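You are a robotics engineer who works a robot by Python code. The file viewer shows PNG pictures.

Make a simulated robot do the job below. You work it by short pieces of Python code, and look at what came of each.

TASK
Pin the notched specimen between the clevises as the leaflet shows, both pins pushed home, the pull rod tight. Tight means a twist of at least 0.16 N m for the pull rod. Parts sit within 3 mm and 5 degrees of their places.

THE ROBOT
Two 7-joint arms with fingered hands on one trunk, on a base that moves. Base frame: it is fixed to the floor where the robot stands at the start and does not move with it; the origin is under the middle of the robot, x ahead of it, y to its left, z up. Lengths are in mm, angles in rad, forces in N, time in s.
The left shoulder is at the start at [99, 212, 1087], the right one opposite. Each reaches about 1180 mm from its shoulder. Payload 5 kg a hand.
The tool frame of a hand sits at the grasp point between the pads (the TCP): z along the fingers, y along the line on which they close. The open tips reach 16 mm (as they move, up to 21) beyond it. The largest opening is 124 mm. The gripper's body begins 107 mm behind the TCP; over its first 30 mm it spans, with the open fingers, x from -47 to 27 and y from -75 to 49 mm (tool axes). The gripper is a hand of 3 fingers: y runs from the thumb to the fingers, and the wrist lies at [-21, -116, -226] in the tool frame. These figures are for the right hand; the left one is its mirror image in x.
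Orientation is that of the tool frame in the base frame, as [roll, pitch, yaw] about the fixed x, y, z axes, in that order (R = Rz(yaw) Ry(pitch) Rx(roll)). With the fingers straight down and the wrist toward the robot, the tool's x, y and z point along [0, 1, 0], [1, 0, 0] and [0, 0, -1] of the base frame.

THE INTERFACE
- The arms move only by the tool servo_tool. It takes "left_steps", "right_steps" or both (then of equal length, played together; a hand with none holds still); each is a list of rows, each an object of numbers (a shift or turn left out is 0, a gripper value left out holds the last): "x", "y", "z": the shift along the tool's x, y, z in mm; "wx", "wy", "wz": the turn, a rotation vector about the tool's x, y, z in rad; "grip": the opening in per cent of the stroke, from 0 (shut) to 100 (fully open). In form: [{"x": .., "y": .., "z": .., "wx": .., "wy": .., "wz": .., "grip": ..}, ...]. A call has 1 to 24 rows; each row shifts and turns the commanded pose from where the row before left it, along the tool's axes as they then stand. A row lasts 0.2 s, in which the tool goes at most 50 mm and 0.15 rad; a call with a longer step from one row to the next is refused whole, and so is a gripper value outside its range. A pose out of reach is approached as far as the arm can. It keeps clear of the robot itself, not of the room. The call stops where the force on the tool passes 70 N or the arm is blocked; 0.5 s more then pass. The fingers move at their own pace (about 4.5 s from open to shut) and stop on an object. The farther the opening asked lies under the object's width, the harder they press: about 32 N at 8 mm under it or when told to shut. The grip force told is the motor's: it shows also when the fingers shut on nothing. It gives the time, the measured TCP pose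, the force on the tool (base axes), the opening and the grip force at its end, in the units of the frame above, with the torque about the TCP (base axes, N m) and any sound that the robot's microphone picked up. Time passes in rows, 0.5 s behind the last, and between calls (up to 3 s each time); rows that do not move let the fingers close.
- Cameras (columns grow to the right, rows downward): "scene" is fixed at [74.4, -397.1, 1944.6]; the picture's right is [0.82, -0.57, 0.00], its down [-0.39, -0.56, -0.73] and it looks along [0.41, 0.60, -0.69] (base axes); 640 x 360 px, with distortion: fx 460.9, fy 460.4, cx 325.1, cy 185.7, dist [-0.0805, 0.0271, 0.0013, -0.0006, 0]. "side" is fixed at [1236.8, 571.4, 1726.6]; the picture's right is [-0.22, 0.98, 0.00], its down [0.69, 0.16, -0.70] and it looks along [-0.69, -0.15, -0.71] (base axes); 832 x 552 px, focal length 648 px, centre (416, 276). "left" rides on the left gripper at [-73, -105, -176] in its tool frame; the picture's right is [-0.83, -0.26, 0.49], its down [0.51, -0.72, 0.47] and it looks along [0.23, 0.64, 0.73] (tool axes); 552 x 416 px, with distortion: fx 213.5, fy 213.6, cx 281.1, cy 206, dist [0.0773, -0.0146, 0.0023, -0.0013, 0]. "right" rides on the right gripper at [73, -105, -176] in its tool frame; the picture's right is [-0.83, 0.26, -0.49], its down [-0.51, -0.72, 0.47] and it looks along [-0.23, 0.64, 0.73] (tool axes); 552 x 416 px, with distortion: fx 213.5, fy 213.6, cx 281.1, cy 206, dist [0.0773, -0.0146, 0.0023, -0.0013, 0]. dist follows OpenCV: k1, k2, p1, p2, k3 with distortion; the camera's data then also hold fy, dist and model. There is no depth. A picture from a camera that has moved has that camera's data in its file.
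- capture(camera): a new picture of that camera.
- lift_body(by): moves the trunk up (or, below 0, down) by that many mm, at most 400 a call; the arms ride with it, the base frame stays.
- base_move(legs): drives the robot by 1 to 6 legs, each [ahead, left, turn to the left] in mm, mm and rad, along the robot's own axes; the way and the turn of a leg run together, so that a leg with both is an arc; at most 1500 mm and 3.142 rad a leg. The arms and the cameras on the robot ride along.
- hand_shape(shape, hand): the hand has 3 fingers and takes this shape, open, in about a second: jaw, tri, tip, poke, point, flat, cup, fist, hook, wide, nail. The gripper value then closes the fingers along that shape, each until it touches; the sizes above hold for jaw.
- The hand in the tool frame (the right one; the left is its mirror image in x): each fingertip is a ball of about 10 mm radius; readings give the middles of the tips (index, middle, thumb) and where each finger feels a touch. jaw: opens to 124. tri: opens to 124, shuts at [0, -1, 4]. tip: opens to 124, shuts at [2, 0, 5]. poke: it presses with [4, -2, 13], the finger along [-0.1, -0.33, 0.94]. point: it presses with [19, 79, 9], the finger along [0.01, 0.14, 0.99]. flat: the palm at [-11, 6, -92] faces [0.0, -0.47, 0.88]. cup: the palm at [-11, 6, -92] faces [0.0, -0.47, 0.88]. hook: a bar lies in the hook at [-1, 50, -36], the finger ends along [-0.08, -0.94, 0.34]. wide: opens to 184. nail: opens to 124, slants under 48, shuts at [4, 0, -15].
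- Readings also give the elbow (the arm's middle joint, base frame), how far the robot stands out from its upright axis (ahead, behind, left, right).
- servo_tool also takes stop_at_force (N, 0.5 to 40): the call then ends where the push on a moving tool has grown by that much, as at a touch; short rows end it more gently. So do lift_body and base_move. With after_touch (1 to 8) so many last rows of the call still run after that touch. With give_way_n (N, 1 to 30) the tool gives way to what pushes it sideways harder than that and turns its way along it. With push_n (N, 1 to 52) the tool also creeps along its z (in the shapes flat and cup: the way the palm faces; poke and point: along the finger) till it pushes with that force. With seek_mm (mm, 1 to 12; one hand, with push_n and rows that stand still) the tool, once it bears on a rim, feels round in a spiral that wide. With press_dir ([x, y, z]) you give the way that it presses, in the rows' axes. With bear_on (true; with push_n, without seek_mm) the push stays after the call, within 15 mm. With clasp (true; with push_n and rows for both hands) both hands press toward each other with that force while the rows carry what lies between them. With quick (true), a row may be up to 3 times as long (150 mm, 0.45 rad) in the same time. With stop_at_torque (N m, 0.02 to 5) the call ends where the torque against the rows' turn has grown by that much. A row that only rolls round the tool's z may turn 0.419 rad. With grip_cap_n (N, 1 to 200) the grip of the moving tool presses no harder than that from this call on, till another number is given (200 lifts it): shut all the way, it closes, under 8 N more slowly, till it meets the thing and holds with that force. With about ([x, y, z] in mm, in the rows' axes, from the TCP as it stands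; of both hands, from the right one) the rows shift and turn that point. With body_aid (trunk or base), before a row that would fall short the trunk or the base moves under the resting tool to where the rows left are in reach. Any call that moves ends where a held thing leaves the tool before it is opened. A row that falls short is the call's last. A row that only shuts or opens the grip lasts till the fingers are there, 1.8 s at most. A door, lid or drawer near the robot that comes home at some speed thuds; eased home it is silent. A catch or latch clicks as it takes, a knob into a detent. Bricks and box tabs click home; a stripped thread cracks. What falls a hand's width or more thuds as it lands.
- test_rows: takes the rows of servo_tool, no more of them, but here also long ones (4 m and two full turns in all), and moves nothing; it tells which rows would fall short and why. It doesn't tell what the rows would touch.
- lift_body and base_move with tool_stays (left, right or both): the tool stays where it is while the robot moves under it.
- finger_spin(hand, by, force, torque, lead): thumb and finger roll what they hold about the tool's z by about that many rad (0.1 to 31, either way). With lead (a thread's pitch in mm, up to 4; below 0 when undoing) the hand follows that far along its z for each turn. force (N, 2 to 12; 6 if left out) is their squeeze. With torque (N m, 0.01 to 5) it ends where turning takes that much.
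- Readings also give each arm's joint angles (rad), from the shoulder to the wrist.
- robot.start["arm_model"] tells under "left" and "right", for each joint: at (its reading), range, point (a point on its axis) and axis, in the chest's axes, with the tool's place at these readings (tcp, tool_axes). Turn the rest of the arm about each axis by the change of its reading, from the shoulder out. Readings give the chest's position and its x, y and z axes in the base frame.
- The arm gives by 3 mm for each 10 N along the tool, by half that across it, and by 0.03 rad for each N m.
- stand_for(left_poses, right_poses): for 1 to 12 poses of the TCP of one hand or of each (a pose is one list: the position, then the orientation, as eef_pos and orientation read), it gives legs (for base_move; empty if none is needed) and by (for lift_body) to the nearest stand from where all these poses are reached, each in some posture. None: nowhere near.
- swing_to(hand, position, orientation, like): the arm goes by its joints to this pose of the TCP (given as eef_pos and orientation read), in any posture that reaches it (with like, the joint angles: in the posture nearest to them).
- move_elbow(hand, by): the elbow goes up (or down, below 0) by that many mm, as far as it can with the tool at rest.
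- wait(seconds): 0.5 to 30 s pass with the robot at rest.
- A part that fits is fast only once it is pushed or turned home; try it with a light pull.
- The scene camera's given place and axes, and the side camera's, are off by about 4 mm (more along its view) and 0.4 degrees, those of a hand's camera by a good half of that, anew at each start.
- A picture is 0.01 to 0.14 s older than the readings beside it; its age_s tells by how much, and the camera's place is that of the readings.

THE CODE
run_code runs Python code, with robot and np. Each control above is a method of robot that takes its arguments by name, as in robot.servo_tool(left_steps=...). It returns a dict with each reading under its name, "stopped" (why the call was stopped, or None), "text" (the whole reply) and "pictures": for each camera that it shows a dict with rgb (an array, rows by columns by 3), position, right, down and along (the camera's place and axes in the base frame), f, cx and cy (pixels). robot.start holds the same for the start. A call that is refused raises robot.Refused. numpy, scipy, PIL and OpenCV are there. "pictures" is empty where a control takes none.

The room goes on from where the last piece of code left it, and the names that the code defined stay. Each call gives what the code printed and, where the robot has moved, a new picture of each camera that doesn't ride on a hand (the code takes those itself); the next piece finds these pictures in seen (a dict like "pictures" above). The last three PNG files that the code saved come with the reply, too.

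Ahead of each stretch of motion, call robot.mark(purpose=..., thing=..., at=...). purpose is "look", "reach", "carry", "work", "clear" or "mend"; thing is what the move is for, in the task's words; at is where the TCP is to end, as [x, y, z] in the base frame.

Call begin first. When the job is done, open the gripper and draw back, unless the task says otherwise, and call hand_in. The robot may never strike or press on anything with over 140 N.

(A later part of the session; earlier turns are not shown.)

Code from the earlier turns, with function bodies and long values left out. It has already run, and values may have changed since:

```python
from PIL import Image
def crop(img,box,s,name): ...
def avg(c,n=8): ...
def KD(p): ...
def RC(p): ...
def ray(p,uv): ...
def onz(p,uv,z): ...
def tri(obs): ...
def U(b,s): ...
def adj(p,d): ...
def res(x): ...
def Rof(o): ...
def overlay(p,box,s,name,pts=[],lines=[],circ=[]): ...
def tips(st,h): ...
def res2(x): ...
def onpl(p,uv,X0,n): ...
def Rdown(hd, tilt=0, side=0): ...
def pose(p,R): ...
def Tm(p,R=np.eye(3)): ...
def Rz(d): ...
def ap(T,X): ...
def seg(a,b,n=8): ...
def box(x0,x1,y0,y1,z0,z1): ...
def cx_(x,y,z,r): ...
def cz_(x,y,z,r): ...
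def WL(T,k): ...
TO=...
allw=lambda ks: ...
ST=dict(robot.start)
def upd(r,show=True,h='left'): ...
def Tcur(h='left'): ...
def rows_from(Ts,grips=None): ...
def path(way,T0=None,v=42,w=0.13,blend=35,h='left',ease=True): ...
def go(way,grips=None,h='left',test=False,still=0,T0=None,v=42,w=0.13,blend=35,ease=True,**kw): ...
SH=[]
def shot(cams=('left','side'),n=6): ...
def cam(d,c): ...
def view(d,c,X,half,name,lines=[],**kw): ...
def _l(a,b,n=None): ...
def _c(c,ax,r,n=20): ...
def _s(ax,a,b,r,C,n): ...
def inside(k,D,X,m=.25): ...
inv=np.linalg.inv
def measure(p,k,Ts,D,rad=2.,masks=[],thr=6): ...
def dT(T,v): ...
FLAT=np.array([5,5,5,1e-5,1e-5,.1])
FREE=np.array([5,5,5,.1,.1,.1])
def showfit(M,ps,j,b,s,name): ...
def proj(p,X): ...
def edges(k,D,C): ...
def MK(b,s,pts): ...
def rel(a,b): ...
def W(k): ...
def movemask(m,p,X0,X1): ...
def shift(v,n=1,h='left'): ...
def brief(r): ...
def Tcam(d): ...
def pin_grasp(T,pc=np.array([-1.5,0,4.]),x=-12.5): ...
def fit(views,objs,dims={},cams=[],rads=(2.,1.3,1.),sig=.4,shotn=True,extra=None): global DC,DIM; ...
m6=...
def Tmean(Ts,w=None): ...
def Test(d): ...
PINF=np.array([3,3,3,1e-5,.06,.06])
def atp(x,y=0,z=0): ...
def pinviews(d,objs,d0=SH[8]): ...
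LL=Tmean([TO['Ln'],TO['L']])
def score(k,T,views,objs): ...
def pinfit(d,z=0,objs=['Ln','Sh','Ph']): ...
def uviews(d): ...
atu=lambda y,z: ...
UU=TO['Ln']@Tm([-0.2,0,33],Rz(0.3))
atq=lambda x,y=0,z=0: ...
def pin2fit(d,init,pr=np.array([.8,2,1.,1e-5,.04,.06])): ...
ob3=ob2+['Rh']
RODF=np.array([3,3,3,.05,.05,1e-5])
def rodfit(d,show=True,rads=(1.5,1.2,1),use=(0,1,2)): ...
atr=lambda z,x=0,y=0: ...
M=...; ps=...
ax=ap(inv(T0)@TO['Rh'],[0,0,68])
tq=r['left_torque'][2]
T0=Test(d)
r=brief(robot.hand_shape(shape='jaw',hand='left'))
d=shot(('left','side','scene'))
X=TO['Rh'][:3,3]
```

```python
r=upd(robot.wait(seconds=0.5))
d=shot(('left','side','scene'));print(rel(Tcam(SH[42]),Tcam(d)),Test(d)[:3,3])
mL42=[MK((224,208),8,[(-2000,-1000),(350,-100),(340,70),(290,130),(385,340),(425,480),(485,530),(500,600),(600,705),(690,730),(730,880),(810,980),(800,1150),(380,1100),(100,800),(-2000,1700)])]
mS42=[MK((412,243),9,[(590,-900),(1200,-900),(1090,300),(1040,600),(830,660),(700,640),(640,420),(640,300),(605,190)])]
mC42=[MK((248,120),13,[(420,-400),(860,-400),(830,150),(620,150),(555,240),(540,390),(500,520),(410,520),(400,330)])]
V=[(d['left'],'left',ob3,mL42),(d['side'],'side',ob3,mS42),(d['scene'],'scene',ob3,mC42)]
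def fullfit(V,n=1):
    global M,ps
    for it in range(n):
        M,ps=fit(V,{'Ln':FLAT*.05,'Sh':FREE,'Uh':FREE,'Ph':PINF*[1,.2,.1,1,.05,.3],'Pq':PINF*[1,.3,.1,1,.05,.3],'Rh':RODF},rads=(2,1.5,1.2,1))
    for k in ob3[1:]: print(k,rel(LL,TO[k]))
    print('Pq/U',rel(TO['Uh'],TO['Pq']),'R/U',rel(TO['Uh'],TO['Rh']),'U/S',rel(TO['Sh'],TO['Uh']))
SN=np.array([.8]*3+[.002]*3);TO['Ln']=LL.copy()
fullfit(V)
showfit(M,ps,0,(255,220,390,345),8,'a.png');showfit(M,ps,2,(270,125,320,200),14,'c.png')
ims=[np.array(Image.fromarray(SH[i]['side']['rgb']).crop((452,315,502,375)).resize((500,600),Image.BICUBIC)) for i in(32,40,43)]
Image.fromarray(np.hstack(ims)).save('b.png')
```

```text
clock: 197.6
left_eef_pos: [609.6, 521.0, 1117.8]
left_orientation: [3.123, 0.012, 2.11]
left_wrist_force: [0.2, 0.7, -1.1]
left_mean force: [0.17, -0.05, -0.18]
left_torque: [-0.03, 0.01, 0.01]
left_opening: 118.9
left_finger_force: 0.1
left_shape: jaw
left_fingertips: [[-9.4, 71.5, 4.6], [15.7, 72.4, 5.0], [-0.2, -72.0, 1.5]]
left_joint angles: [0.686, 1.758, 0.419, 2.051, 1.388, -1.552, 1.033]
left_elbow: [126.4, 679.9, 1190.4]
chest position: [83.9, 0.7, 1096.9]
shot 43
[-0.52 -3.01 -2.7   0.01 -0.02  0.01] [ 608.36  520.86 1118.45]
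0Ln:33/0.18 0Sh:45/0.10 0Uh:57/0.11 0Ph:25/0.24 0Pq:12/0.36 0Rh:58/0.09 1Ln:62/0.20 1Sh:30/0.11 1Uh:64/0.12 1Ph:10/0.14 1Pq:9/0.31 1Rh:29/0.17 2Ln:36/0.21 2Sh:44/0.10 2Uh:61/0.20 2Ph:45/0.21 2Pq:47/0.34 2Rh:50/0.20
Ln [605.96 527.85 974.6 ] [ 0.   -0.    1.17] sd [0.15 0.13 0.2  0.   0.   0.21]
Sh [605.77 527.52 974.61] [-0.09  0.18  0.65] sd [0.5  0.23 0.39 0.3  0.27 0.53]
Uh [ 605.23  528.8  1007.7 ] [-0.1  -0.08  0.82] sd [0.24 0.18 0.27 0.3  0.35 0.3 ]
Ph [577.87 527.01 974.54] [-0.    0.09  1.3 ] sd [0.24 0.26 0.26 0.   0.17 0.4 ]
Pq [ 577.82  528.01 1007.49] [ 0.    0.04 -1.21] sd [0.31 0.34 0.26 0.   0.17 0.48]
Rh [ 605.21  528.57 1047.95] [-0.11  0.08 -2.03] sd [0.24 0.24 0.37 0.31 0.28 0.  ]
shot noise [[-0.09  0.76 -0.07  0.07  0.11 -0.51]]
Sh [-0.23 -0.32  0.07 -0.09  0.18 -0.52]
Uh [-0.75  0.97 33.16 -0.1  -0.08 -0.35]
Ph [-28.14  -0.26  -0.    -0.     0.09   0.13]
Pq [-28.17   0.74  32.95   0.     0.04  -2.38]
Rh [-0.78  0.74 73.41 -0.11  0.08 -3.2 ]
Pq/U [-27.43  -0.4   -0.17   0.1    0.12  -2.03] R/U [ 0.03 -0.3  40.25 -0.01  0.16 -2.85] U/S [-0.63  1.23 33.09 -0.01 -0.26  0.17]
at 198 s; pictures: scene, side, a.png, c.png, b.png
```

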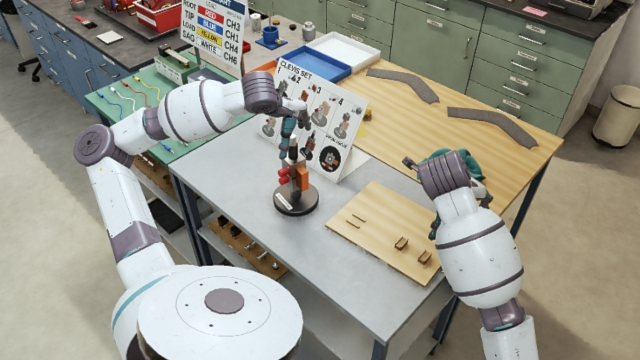

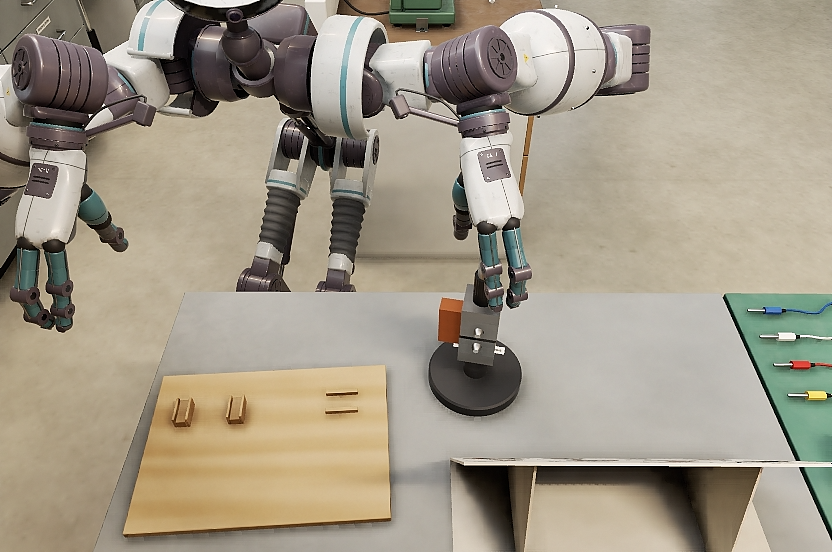

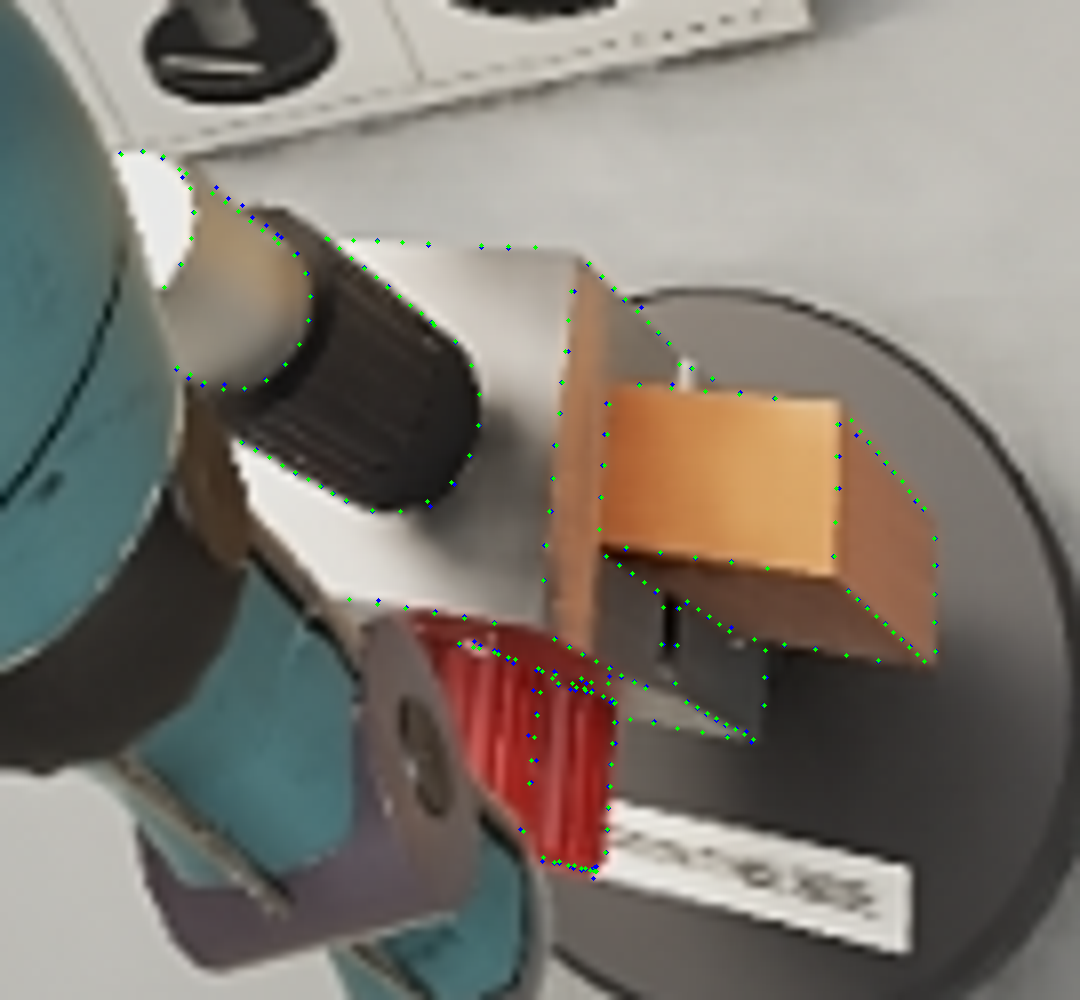

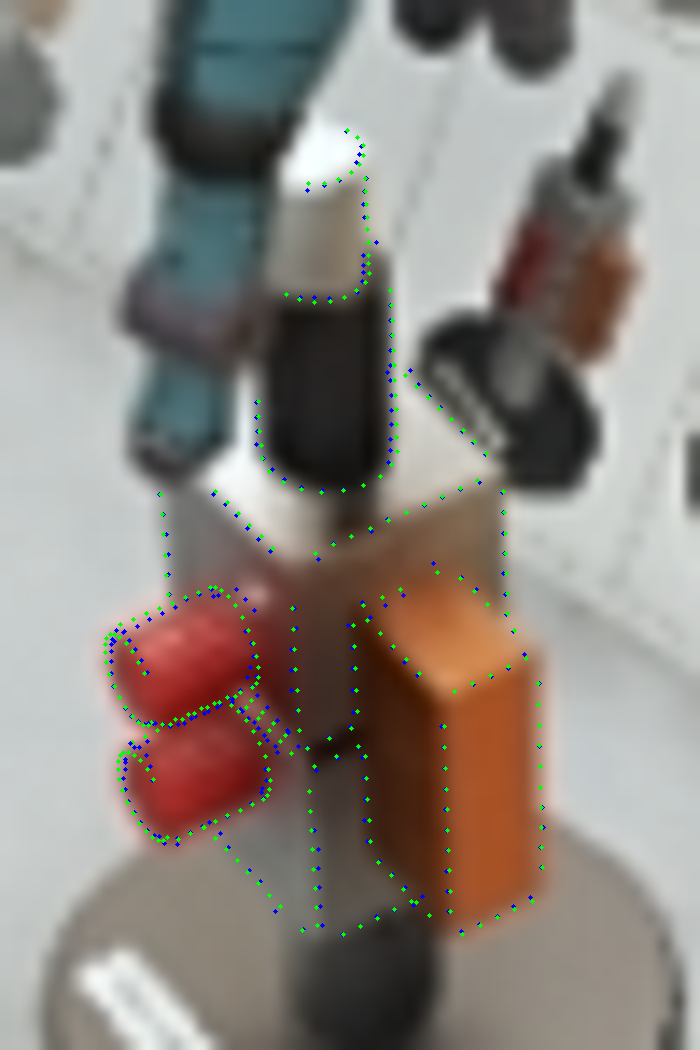

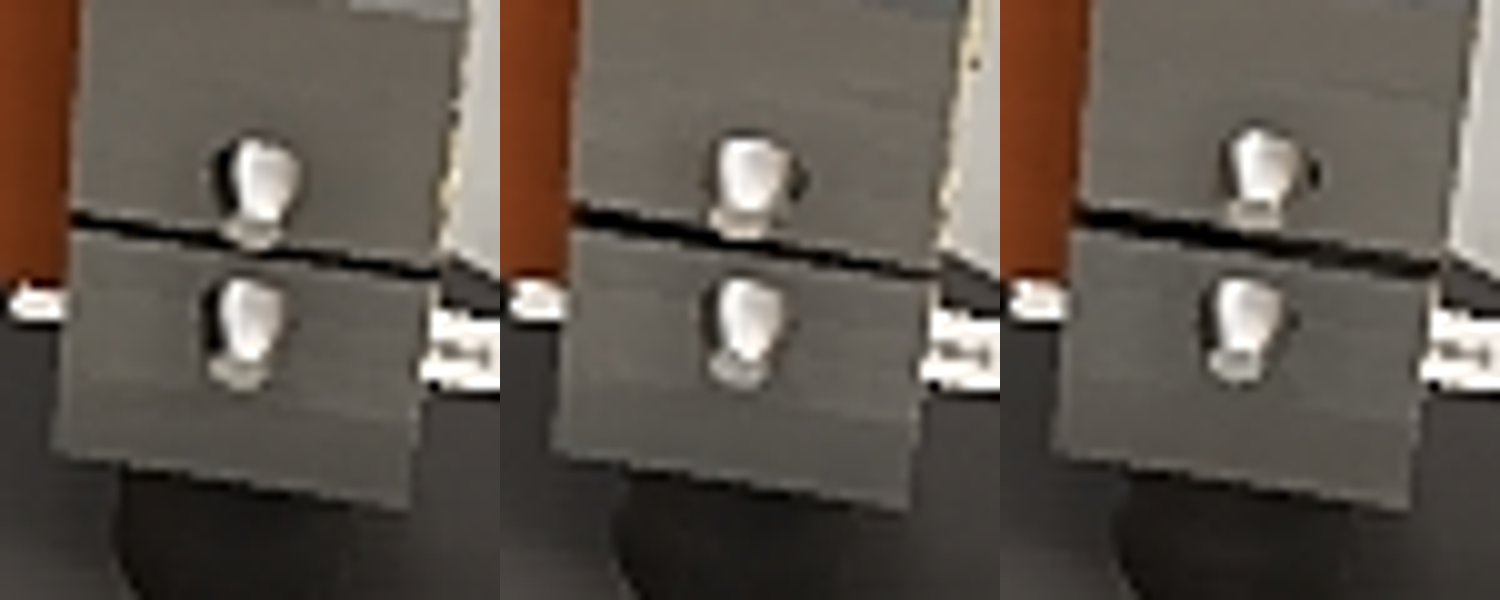

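```python
T0=Test(d);Rr=Rdown(31);ax=np.array([2.5,0,4.5])
G=Tm(ap(TO['Rh'],[0,0,34])-Rr@ax,Rr)
robot.mark(purpose='mend',thing='pull rod',at=G[:3,3].tolist())
r=brief(robot.servo_tool(left_steps=rows_from(path([Tm([0,0,22])@G,G],T0=T0,v=9,blend=8),{0:46})+[{'grip':45/1.24}]))
d=shot(('left','side'));print(rel(G,Test(d)),ST['left_fingertips'])
TO['Rn']=TO['Rh'].copy()
view(d,'left',G[:3,3],70,'a.png',lines=allw(['Rh','Uh']))
view(d,'side',G[:3,3],60,'b.png',lines=allw(['Rh']),circ=[(t,7) for t in tips(ST,'left')])
print('rod in tool',ap(inv(Test(d))@TO['Rh'],[0,0,34]))
```

```text
{'stopped': None, 'clock': 199.8, 'eef_pos': [606.0, 527.1, 1087.3], 'wrist_force': [0.4, -0.1, -0.2], 'torque': [-0.06, 0.0, -0.01], 'opening': 45.4, 'finger_force': 0.0}
["left joints allow a turn about the tool's z of: [3.665, -2.443]"]
shot 44
[ 0.98 -0.9  -1.53 -0.37  0.03  0.09] [[-7.6, 31.2, 5.4], [15.1, 32.3, 2.8], [0.5, -33.1, 3.5]]
a.png left (213, 193, 353, 305) 9
b.png side (423, 232, 543, 328) 10
rod in tool [1.51 0.86 6.03]
at 200 s; pictures: scene, side, a.png, b.png
```

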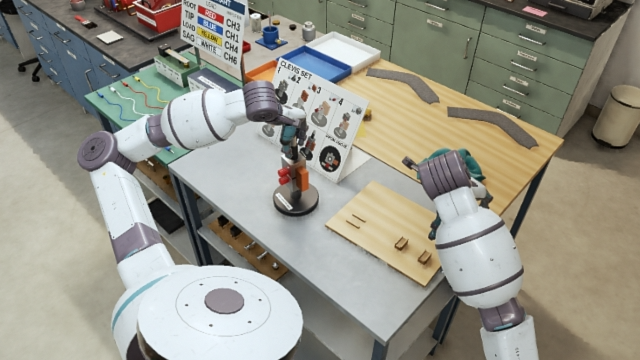

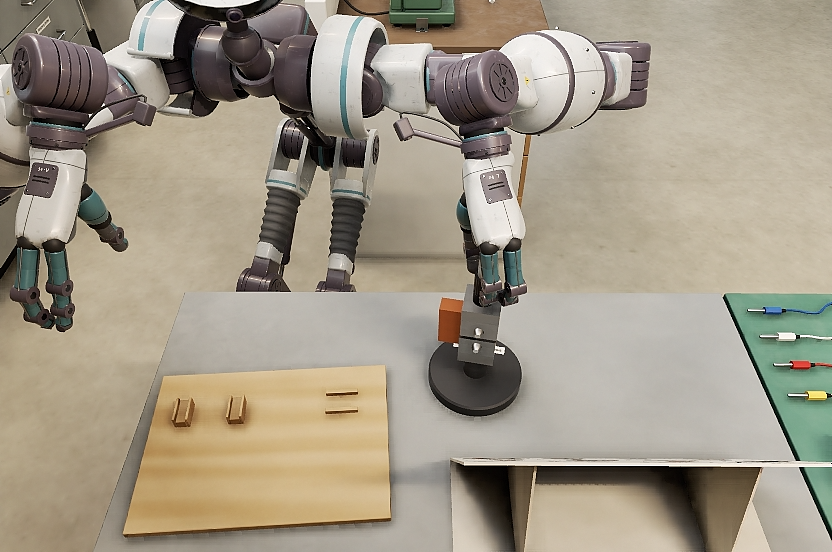

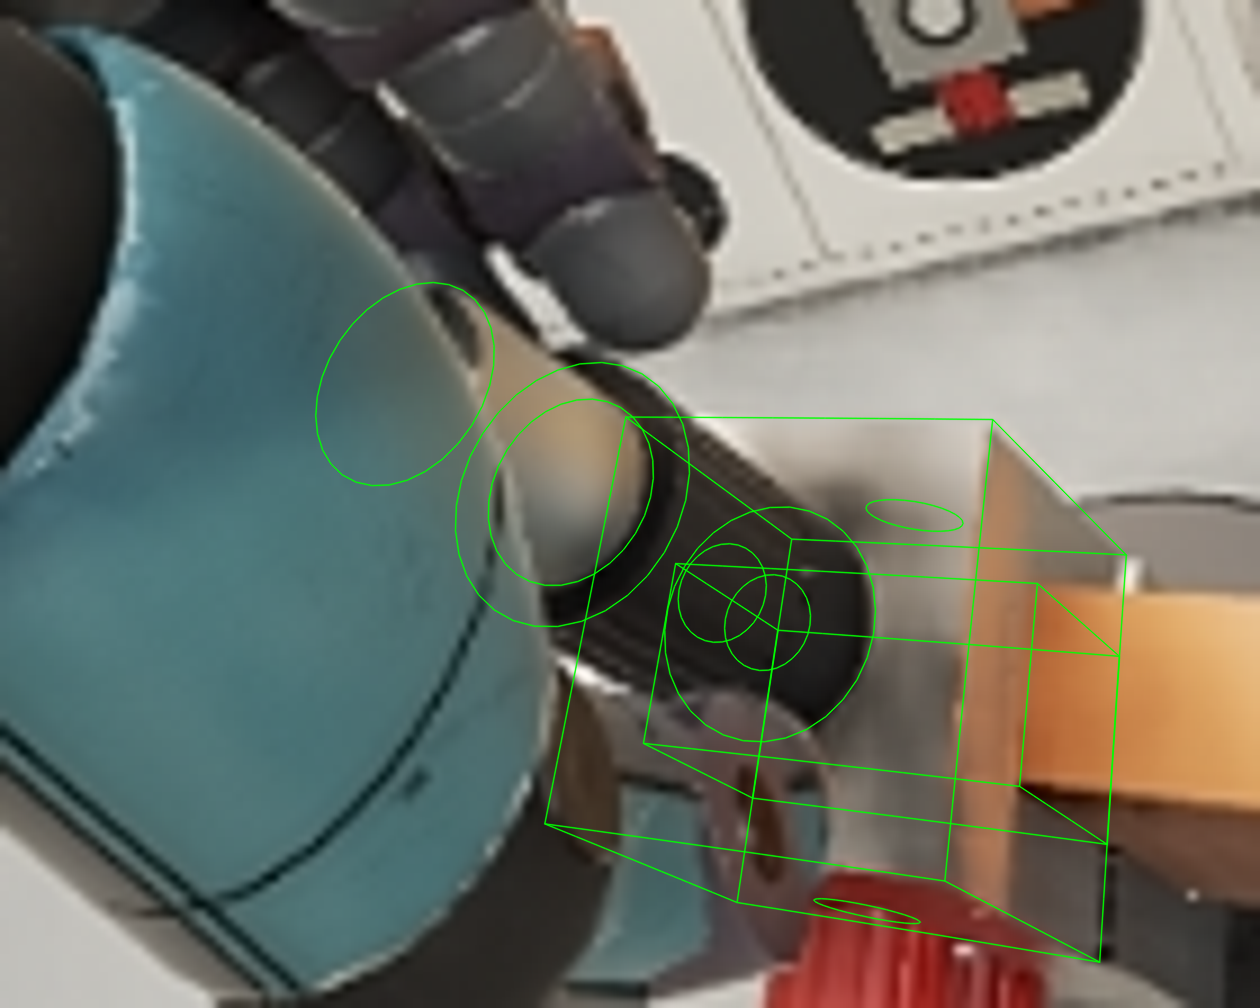

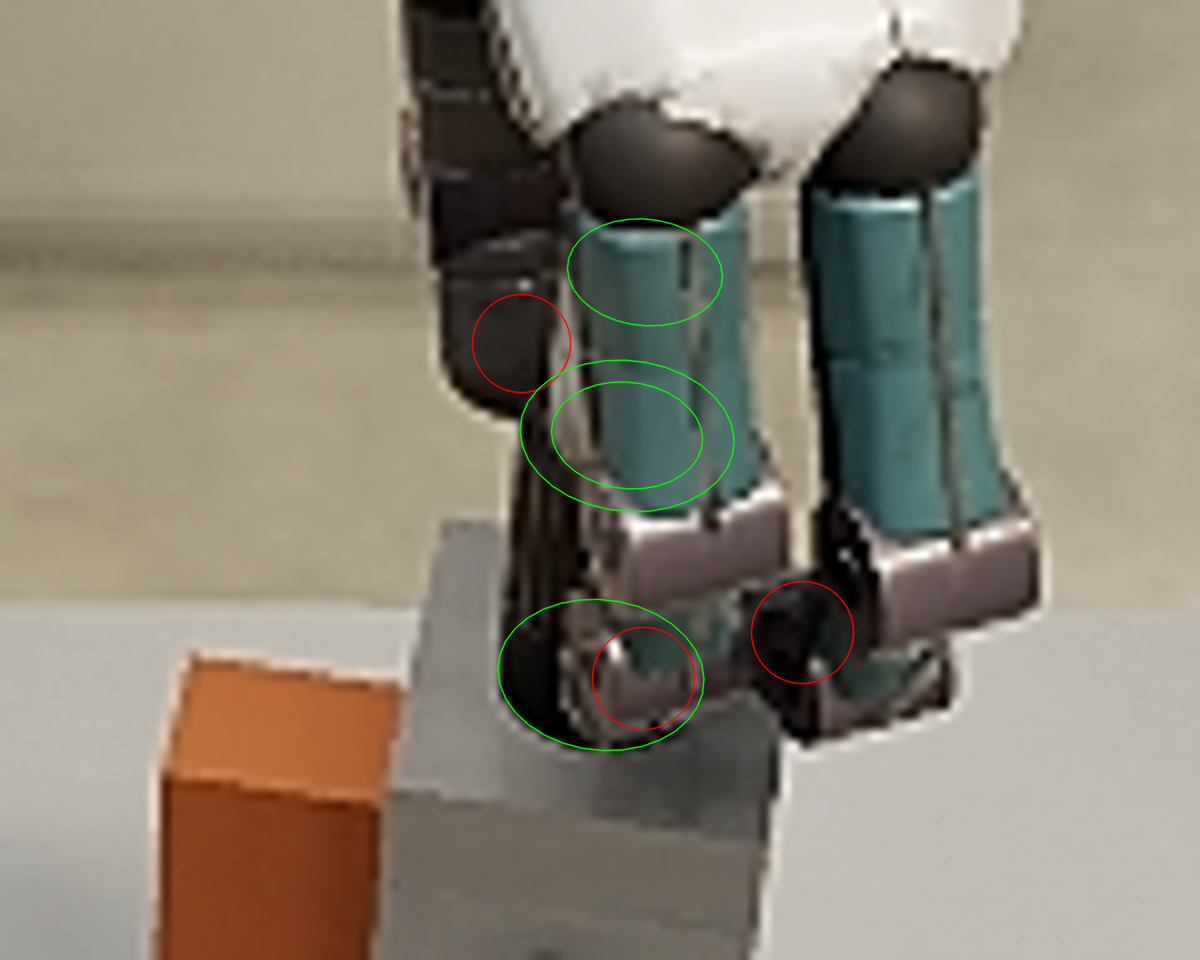

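```python
r=brief(robot.servo_tool(left_steps=[{'y':0.8,'grip':20.},{'grip':0.},{'x':0.},{'x':0.}],grip_cap_n=20));print(r['left_fingertips'])
d=shot(('left','side'))
view(d,'left',G[:3,3],70,'a.png',lines=allw(['Rh','Uh']))
```

```text
{'stopped': None, 'clock': 201.9, 'eef_pos': [606.3, 526.9, 1087.1], 'wrist_force': [-0.9, -1.8, 0.1], 'mean force': [-0.62, -1.7, -0.31], 'torque': [0.05, -0.03, -0.01], 'opening': 22.7, 'finger_force': 19.7, 'touch': [[-5.7, 12.7, 5.2], [12.0, 13.0, 3.8], [1.8, -14.1, 3.1]]}
["left joints allow a turn about the tool's z of: [3.665, -2.443]"]
[[-8.3, 18.7, 5.3], [15.9, 19.8, 3.9], [-0.7, -21.8, 2.5]]
shot 45
a.png left (213, 193, 353, 305) 9
at 202 s; pictures: scene, side, a.png
```

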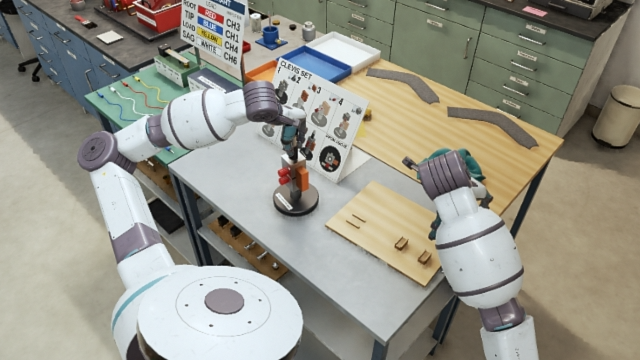

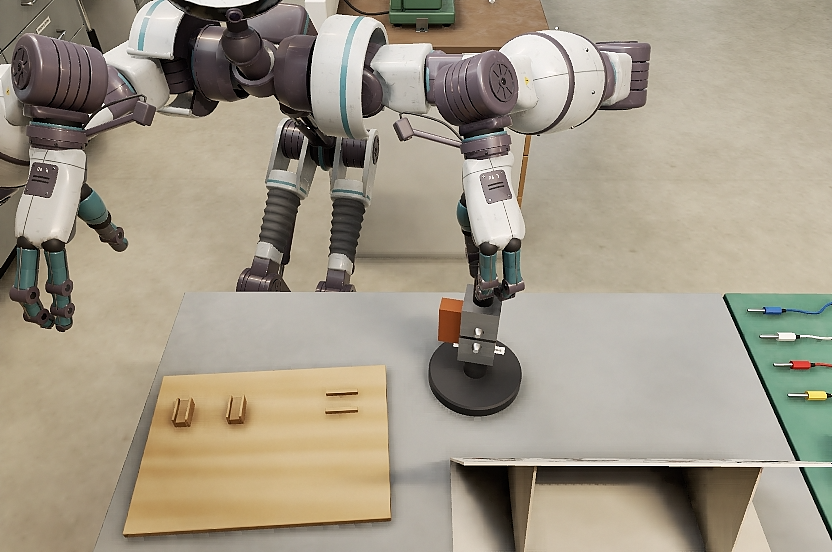

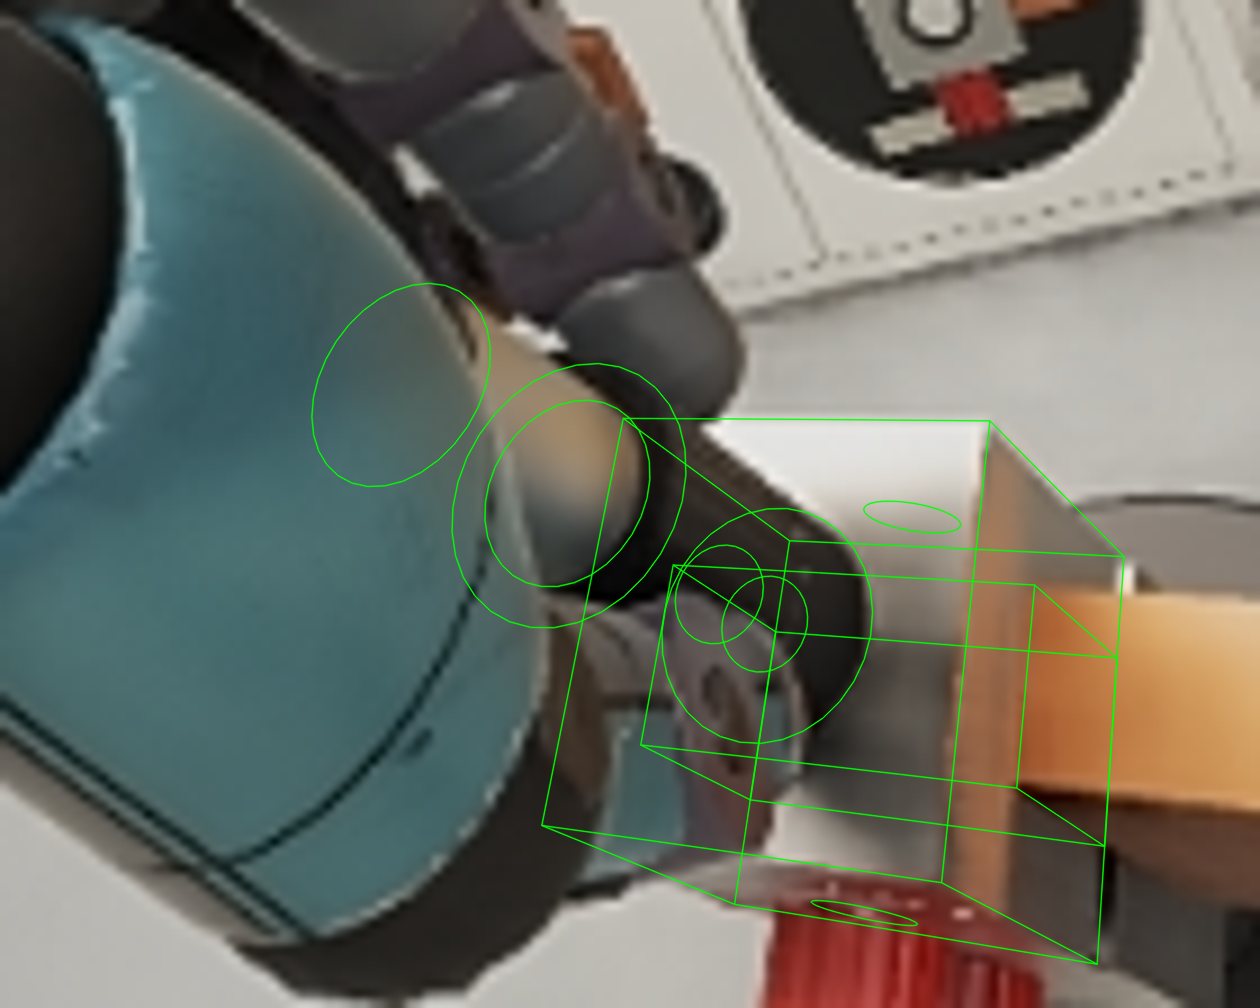

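```python
robot.mark(purpose='work',thing='pull rod',at=G[:3,3].tolist())
r=brief(robot.servo_tool(left_steps=[{'wz':0.025}]*20+[{'x':0.}]*2,about=[3.2,0.8,4.0],stop_at_torque=0.23))
print(r['left_orientation'],r['left_fingertips'])
d=shot(('left','side'));print(rel(Test(SH[45]),Test(d)))
view(d,'left',G[:3,3],70,'a.png',lines=allw(['Rh','Uh']))
```

```text
{'stopped': 'stopped in row 13 (left hand): the torque grew by the amount asked; the commanded pose is now the measured one', 'clock': 206.6, 'eef_pos': [605.4, 525.2, 1086.3], 'wrist_force': [0.4, -1.2, -0.1], 'torque': [0.01, -0.02, 0.22], 'opening': 22.9, 'finger_force': 20.3, 'touch': [[-5.8, 13.7, 4.2], [12.5, 12.4, 3.3], [-0.7, -13.5, 3.1]]}
["left joints allow a turn about the tool's z of: [3.316, -2.618]", 'stopped in row 13 (left hand): the torque grew by the amount asked; the commanded pose is now the measured one']
[3.131, -0.001, 1.83] [[-8.3, 18.7, 5.3], [15.9, 19.0, 3.9], [-1.7, -20.8, 3.0]]
shot 46
[-0.44 -0.8   0.99 -0.16 -0.06 16.15]
a.png left (211, 193, 351, 305) 9
at 207 s; pictures: scene, side, a.png
```

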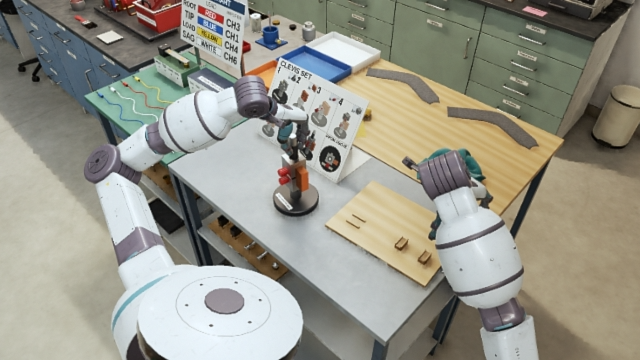

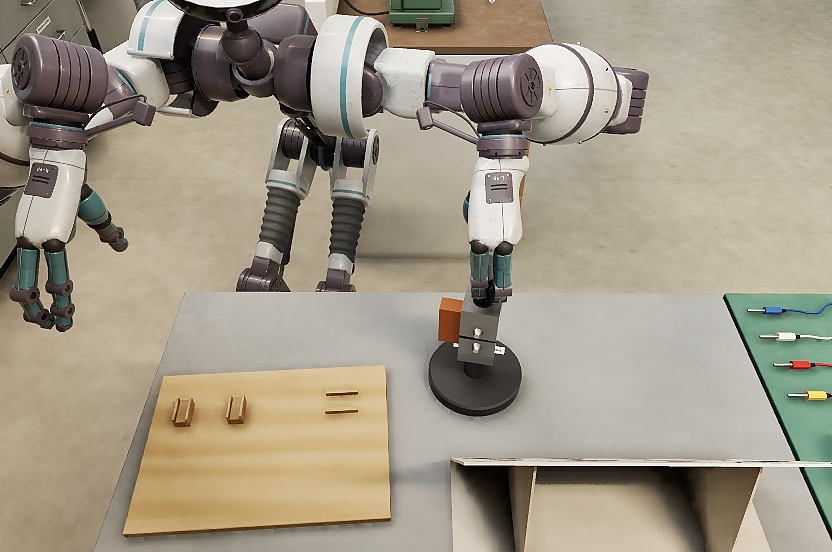

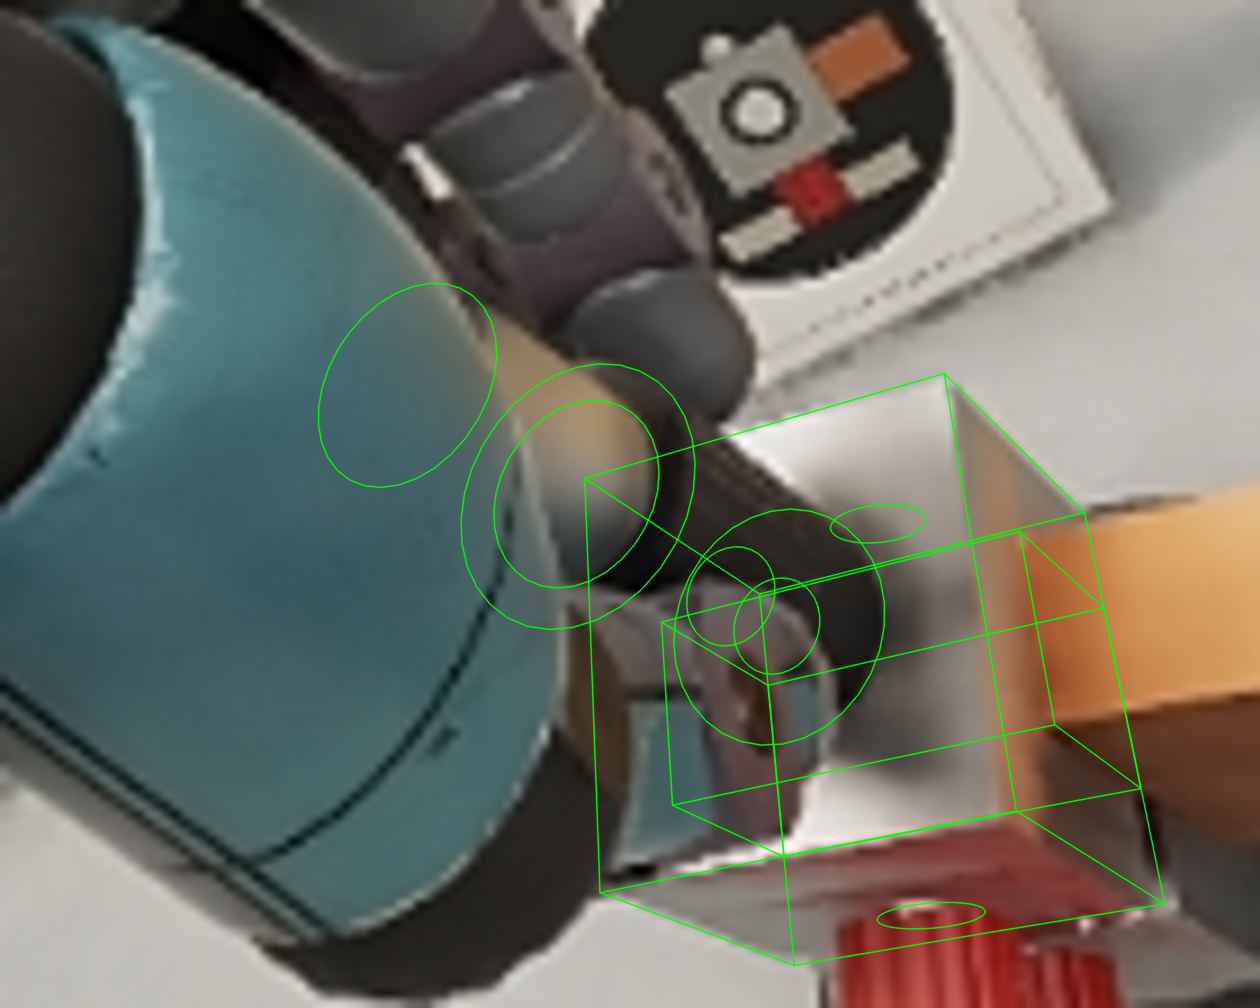

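```python
r=brief(robot.wait(seconds=0.5))
```

```text
{'stopped': None, 'clock': 207.1, 'eef_pos': [605.4, 525.1, 1086.4], 'wrist_force': [0.8, -1.5, 0.2], 'mean force': [0.12, -1.43, -0.17], 'torque': [-0.01, -0.02, 0.27], 'opening': 23.0, 'finger_force': 20.0, 'touch': [[-5.8, 13.5, 4.3], [12.1, 12.9, 3.5], [0.2, -13.1, 2.6]]}
at 207 s; pictures: scene, side
```

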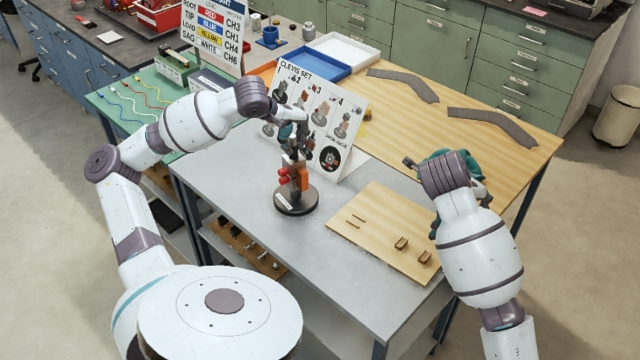

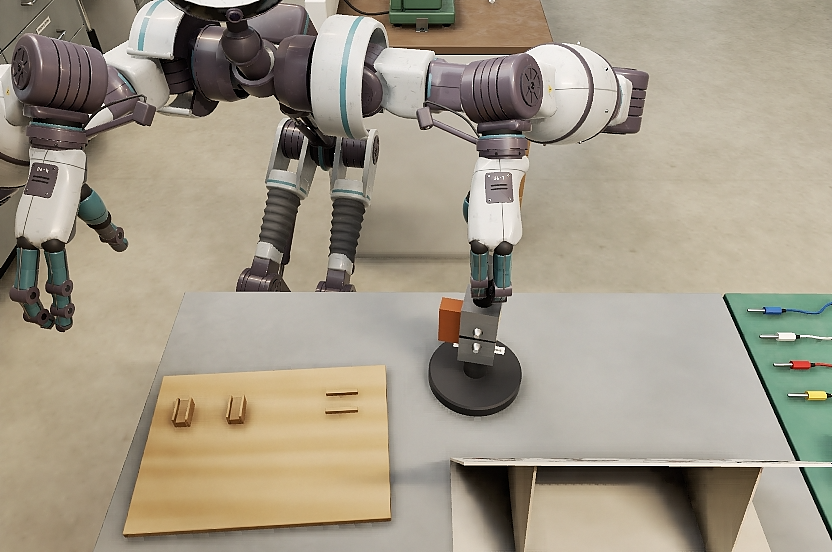

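```python
T0=Test(d);w1=Tm([0,0,80])@T0;w2=Tm([520,527,1165],Rdown(5,-8))
robot.mark(purpose='clear',thing='pull rod',at=w2[:3,3].tolist())
r=brief(robot.servo_tool(left_steps=[{'grip':52/1.24}]+rows_from(path([w1,w2],T0=T0,v=35,blend=18))+[{'x':0.}]))
```

```text
{'stopped': None, 'clock': 210.5, 'eef_pos': [520.4, 527.2, 1164.7], 'wrist_force': [0.0, -0.1, 1.2], 'torque': [-0.03, 0.03, 0.01], 'opening': 52.8, 'finger_force': 0.0}
["left joints allow a turn about the tool's z of: [3.316, -2.793]"]
at 211 s; pictures: scene, side
```

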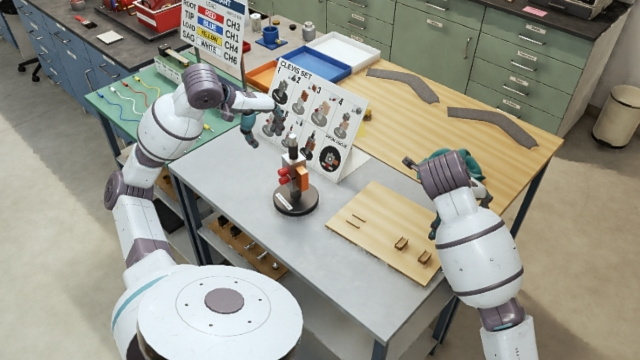

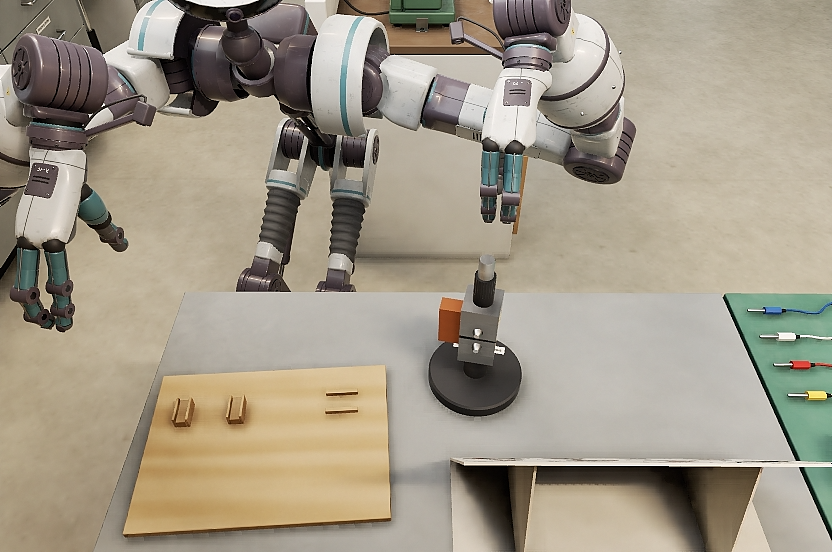

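```python
d=shot(('left','side','scene'))
TO['Ln']=LL.copy();TO['Uh']=LL@Tm([0,.5,33.2],Rz(-2));TO['Sh']=LL@Tm([0,.3,0],Rz(-1.3))
TO['Pq']=TO['Uh']@Tm([-27.5,0,0]);TO['Ph']=LL@Tm([-28,0,0]);TO['Rh']=TO['Uh']@Tm([0,0,40])
fullfit([(d['left'],'left',ob3,m6),(d['side'],'side',ob3),(d['scene'],'scene',ob3)],2)
view(d,'left',UU[:3,3],70,'a.png');showfit(M,ps,2,(270,125,320,200),14,'c.png')
ims=[np.array(Image.fromarray(SH[i]['side']['rgb']).crop((452,315,502,375)).resize((500,600),Image.BICUBIC)) for i in(17,32,-1)]
Image.fromarray(np.hstack(ims)).save('b.png')
```

```text
shot 47
0Ln:35/0.10 0Sh:45/0.09 0Uh:72/0.11 0Ph:37/0.20 0Pq:44/0.16 0Rh:65/0.21 1Ln:71/0.21 1Sh:30/0.15 1Uh:92/0.17 1Ph:10/0.13 1Pq:10/0.20 1Rh:77/0.20 2Ln:37/0.20 2Sh:45/0.10 2Uh:75/0.19 2Ph:47/0.23 2Pq:44/0.19 2Rh:77/0.20
Ln [605.97 527.77 974.63] [ 0.  -0.   1.2] sd [0.16 0.12 0.19 0.   0.   0.21]
Sh [606.48 528.04 974.87] [ 0.4  -0.05 -0.61] sd [0.59 0.24 0.38 0.37 0.36 0.66]
Uh [ 606.23  528.68 1007.56] [-0.34 -0.27 -1.  ] sd [0.26 0.15 0.22 0.28 0.34 0.26]
Ph [578.03 527.14 974.48] [0.   0.   1.22] sd [0.27 0.24 0.24 0.   0.17 0.38]
Pq [ 578.05  528.76 1007.63] [-0.    0.01 -1.05] sd [0.25 0.23 0.24 0.   0.17 0.38]
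Rh [ 606.18  528.87 1047.81] [ 0.04 -0.34 -0.83] sd [0.35 0.2  0.23 0.23 0.35 0.  ]
shot noise [[ 0.47  1.11  0.22 -0.35  0.29 -0.75]]
0Ln:35/0.10 0Sh:45/0.10 0Uh:72/0.11 0Ph:37/0.21 0Pq:44/0.15 0Rh:65/0.20 1Ln:71/0.19 1Sh:30/0.18 1Uh:92/0.18 1Ph:10/0.14 1Pq:10/0.24 1Rh:77/0.20 2Ln:37/0.20 2Sh:45/0.10 2Uh:75/0.19 2Ph:47/0.22 2Pq:44/0.18 2Rh:77/0.20
Ln [605.96 527.75 974.68] [ 0.  -0.   1.2] sd [0.16 0.12 0.19 0.   0.   0.21]
Sh [606.48 528.03 974.89] [ 0.42 -0.05 -0.61] sd [0.59 0.24 0.38 0.37 0.36 0.66]
Uh [ 606.23  528.66 1007.55] [-0.38 -0.26 -0.97] sd [0.26 0.16 0.22 0.29 0.34 0.26]
Ph [578.04 527.11 974.45] [0.   0.   1.22] sd [0.27 0.23 0.24 0.   0.17 0.38]
Pq [ 578.06  528.76 1007.56] [-0.    0.01 -1.08] sd [0.25 0.23 0.24 0.   0.17 0.39]
Rh [ 606.2   528.87 1047.82] [ 0.05 -0.36 -0.83] sd [0.35 0.2  0.23 0.23 0.35 0.  ]
shot noise [[ 0.47  1.11  0.22 -0.34  0.29 -0.81]]
Sh [ 0.48  0.17  0.35  0.42 -0.06 -1.78]
Uh [ 0.25  0.81 33.02 -0.38 -0.26 -2.14]
Ph [-27.97  -0.17  -0.09  -0.     0.     0.05]
Pq [-27.91   1.48  33.02   0.     0.01  -2.25]
Rh [ 0.23  1.02 73.28  0.04 -0.36 -2.  ]
Pq/U [-28.16  -0.38   0.13   0.38   0.27  -0.11] R/U [ 0.16 -0.05 40.26  0.43 -0.09  0.14] U/S [-0.23  0.86 32.66 -0.8  -0.22 -0.36]
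a.png left (252, 193, 392, 305) 9
at 211 s; pictures: a.png, c.png, b.png
```

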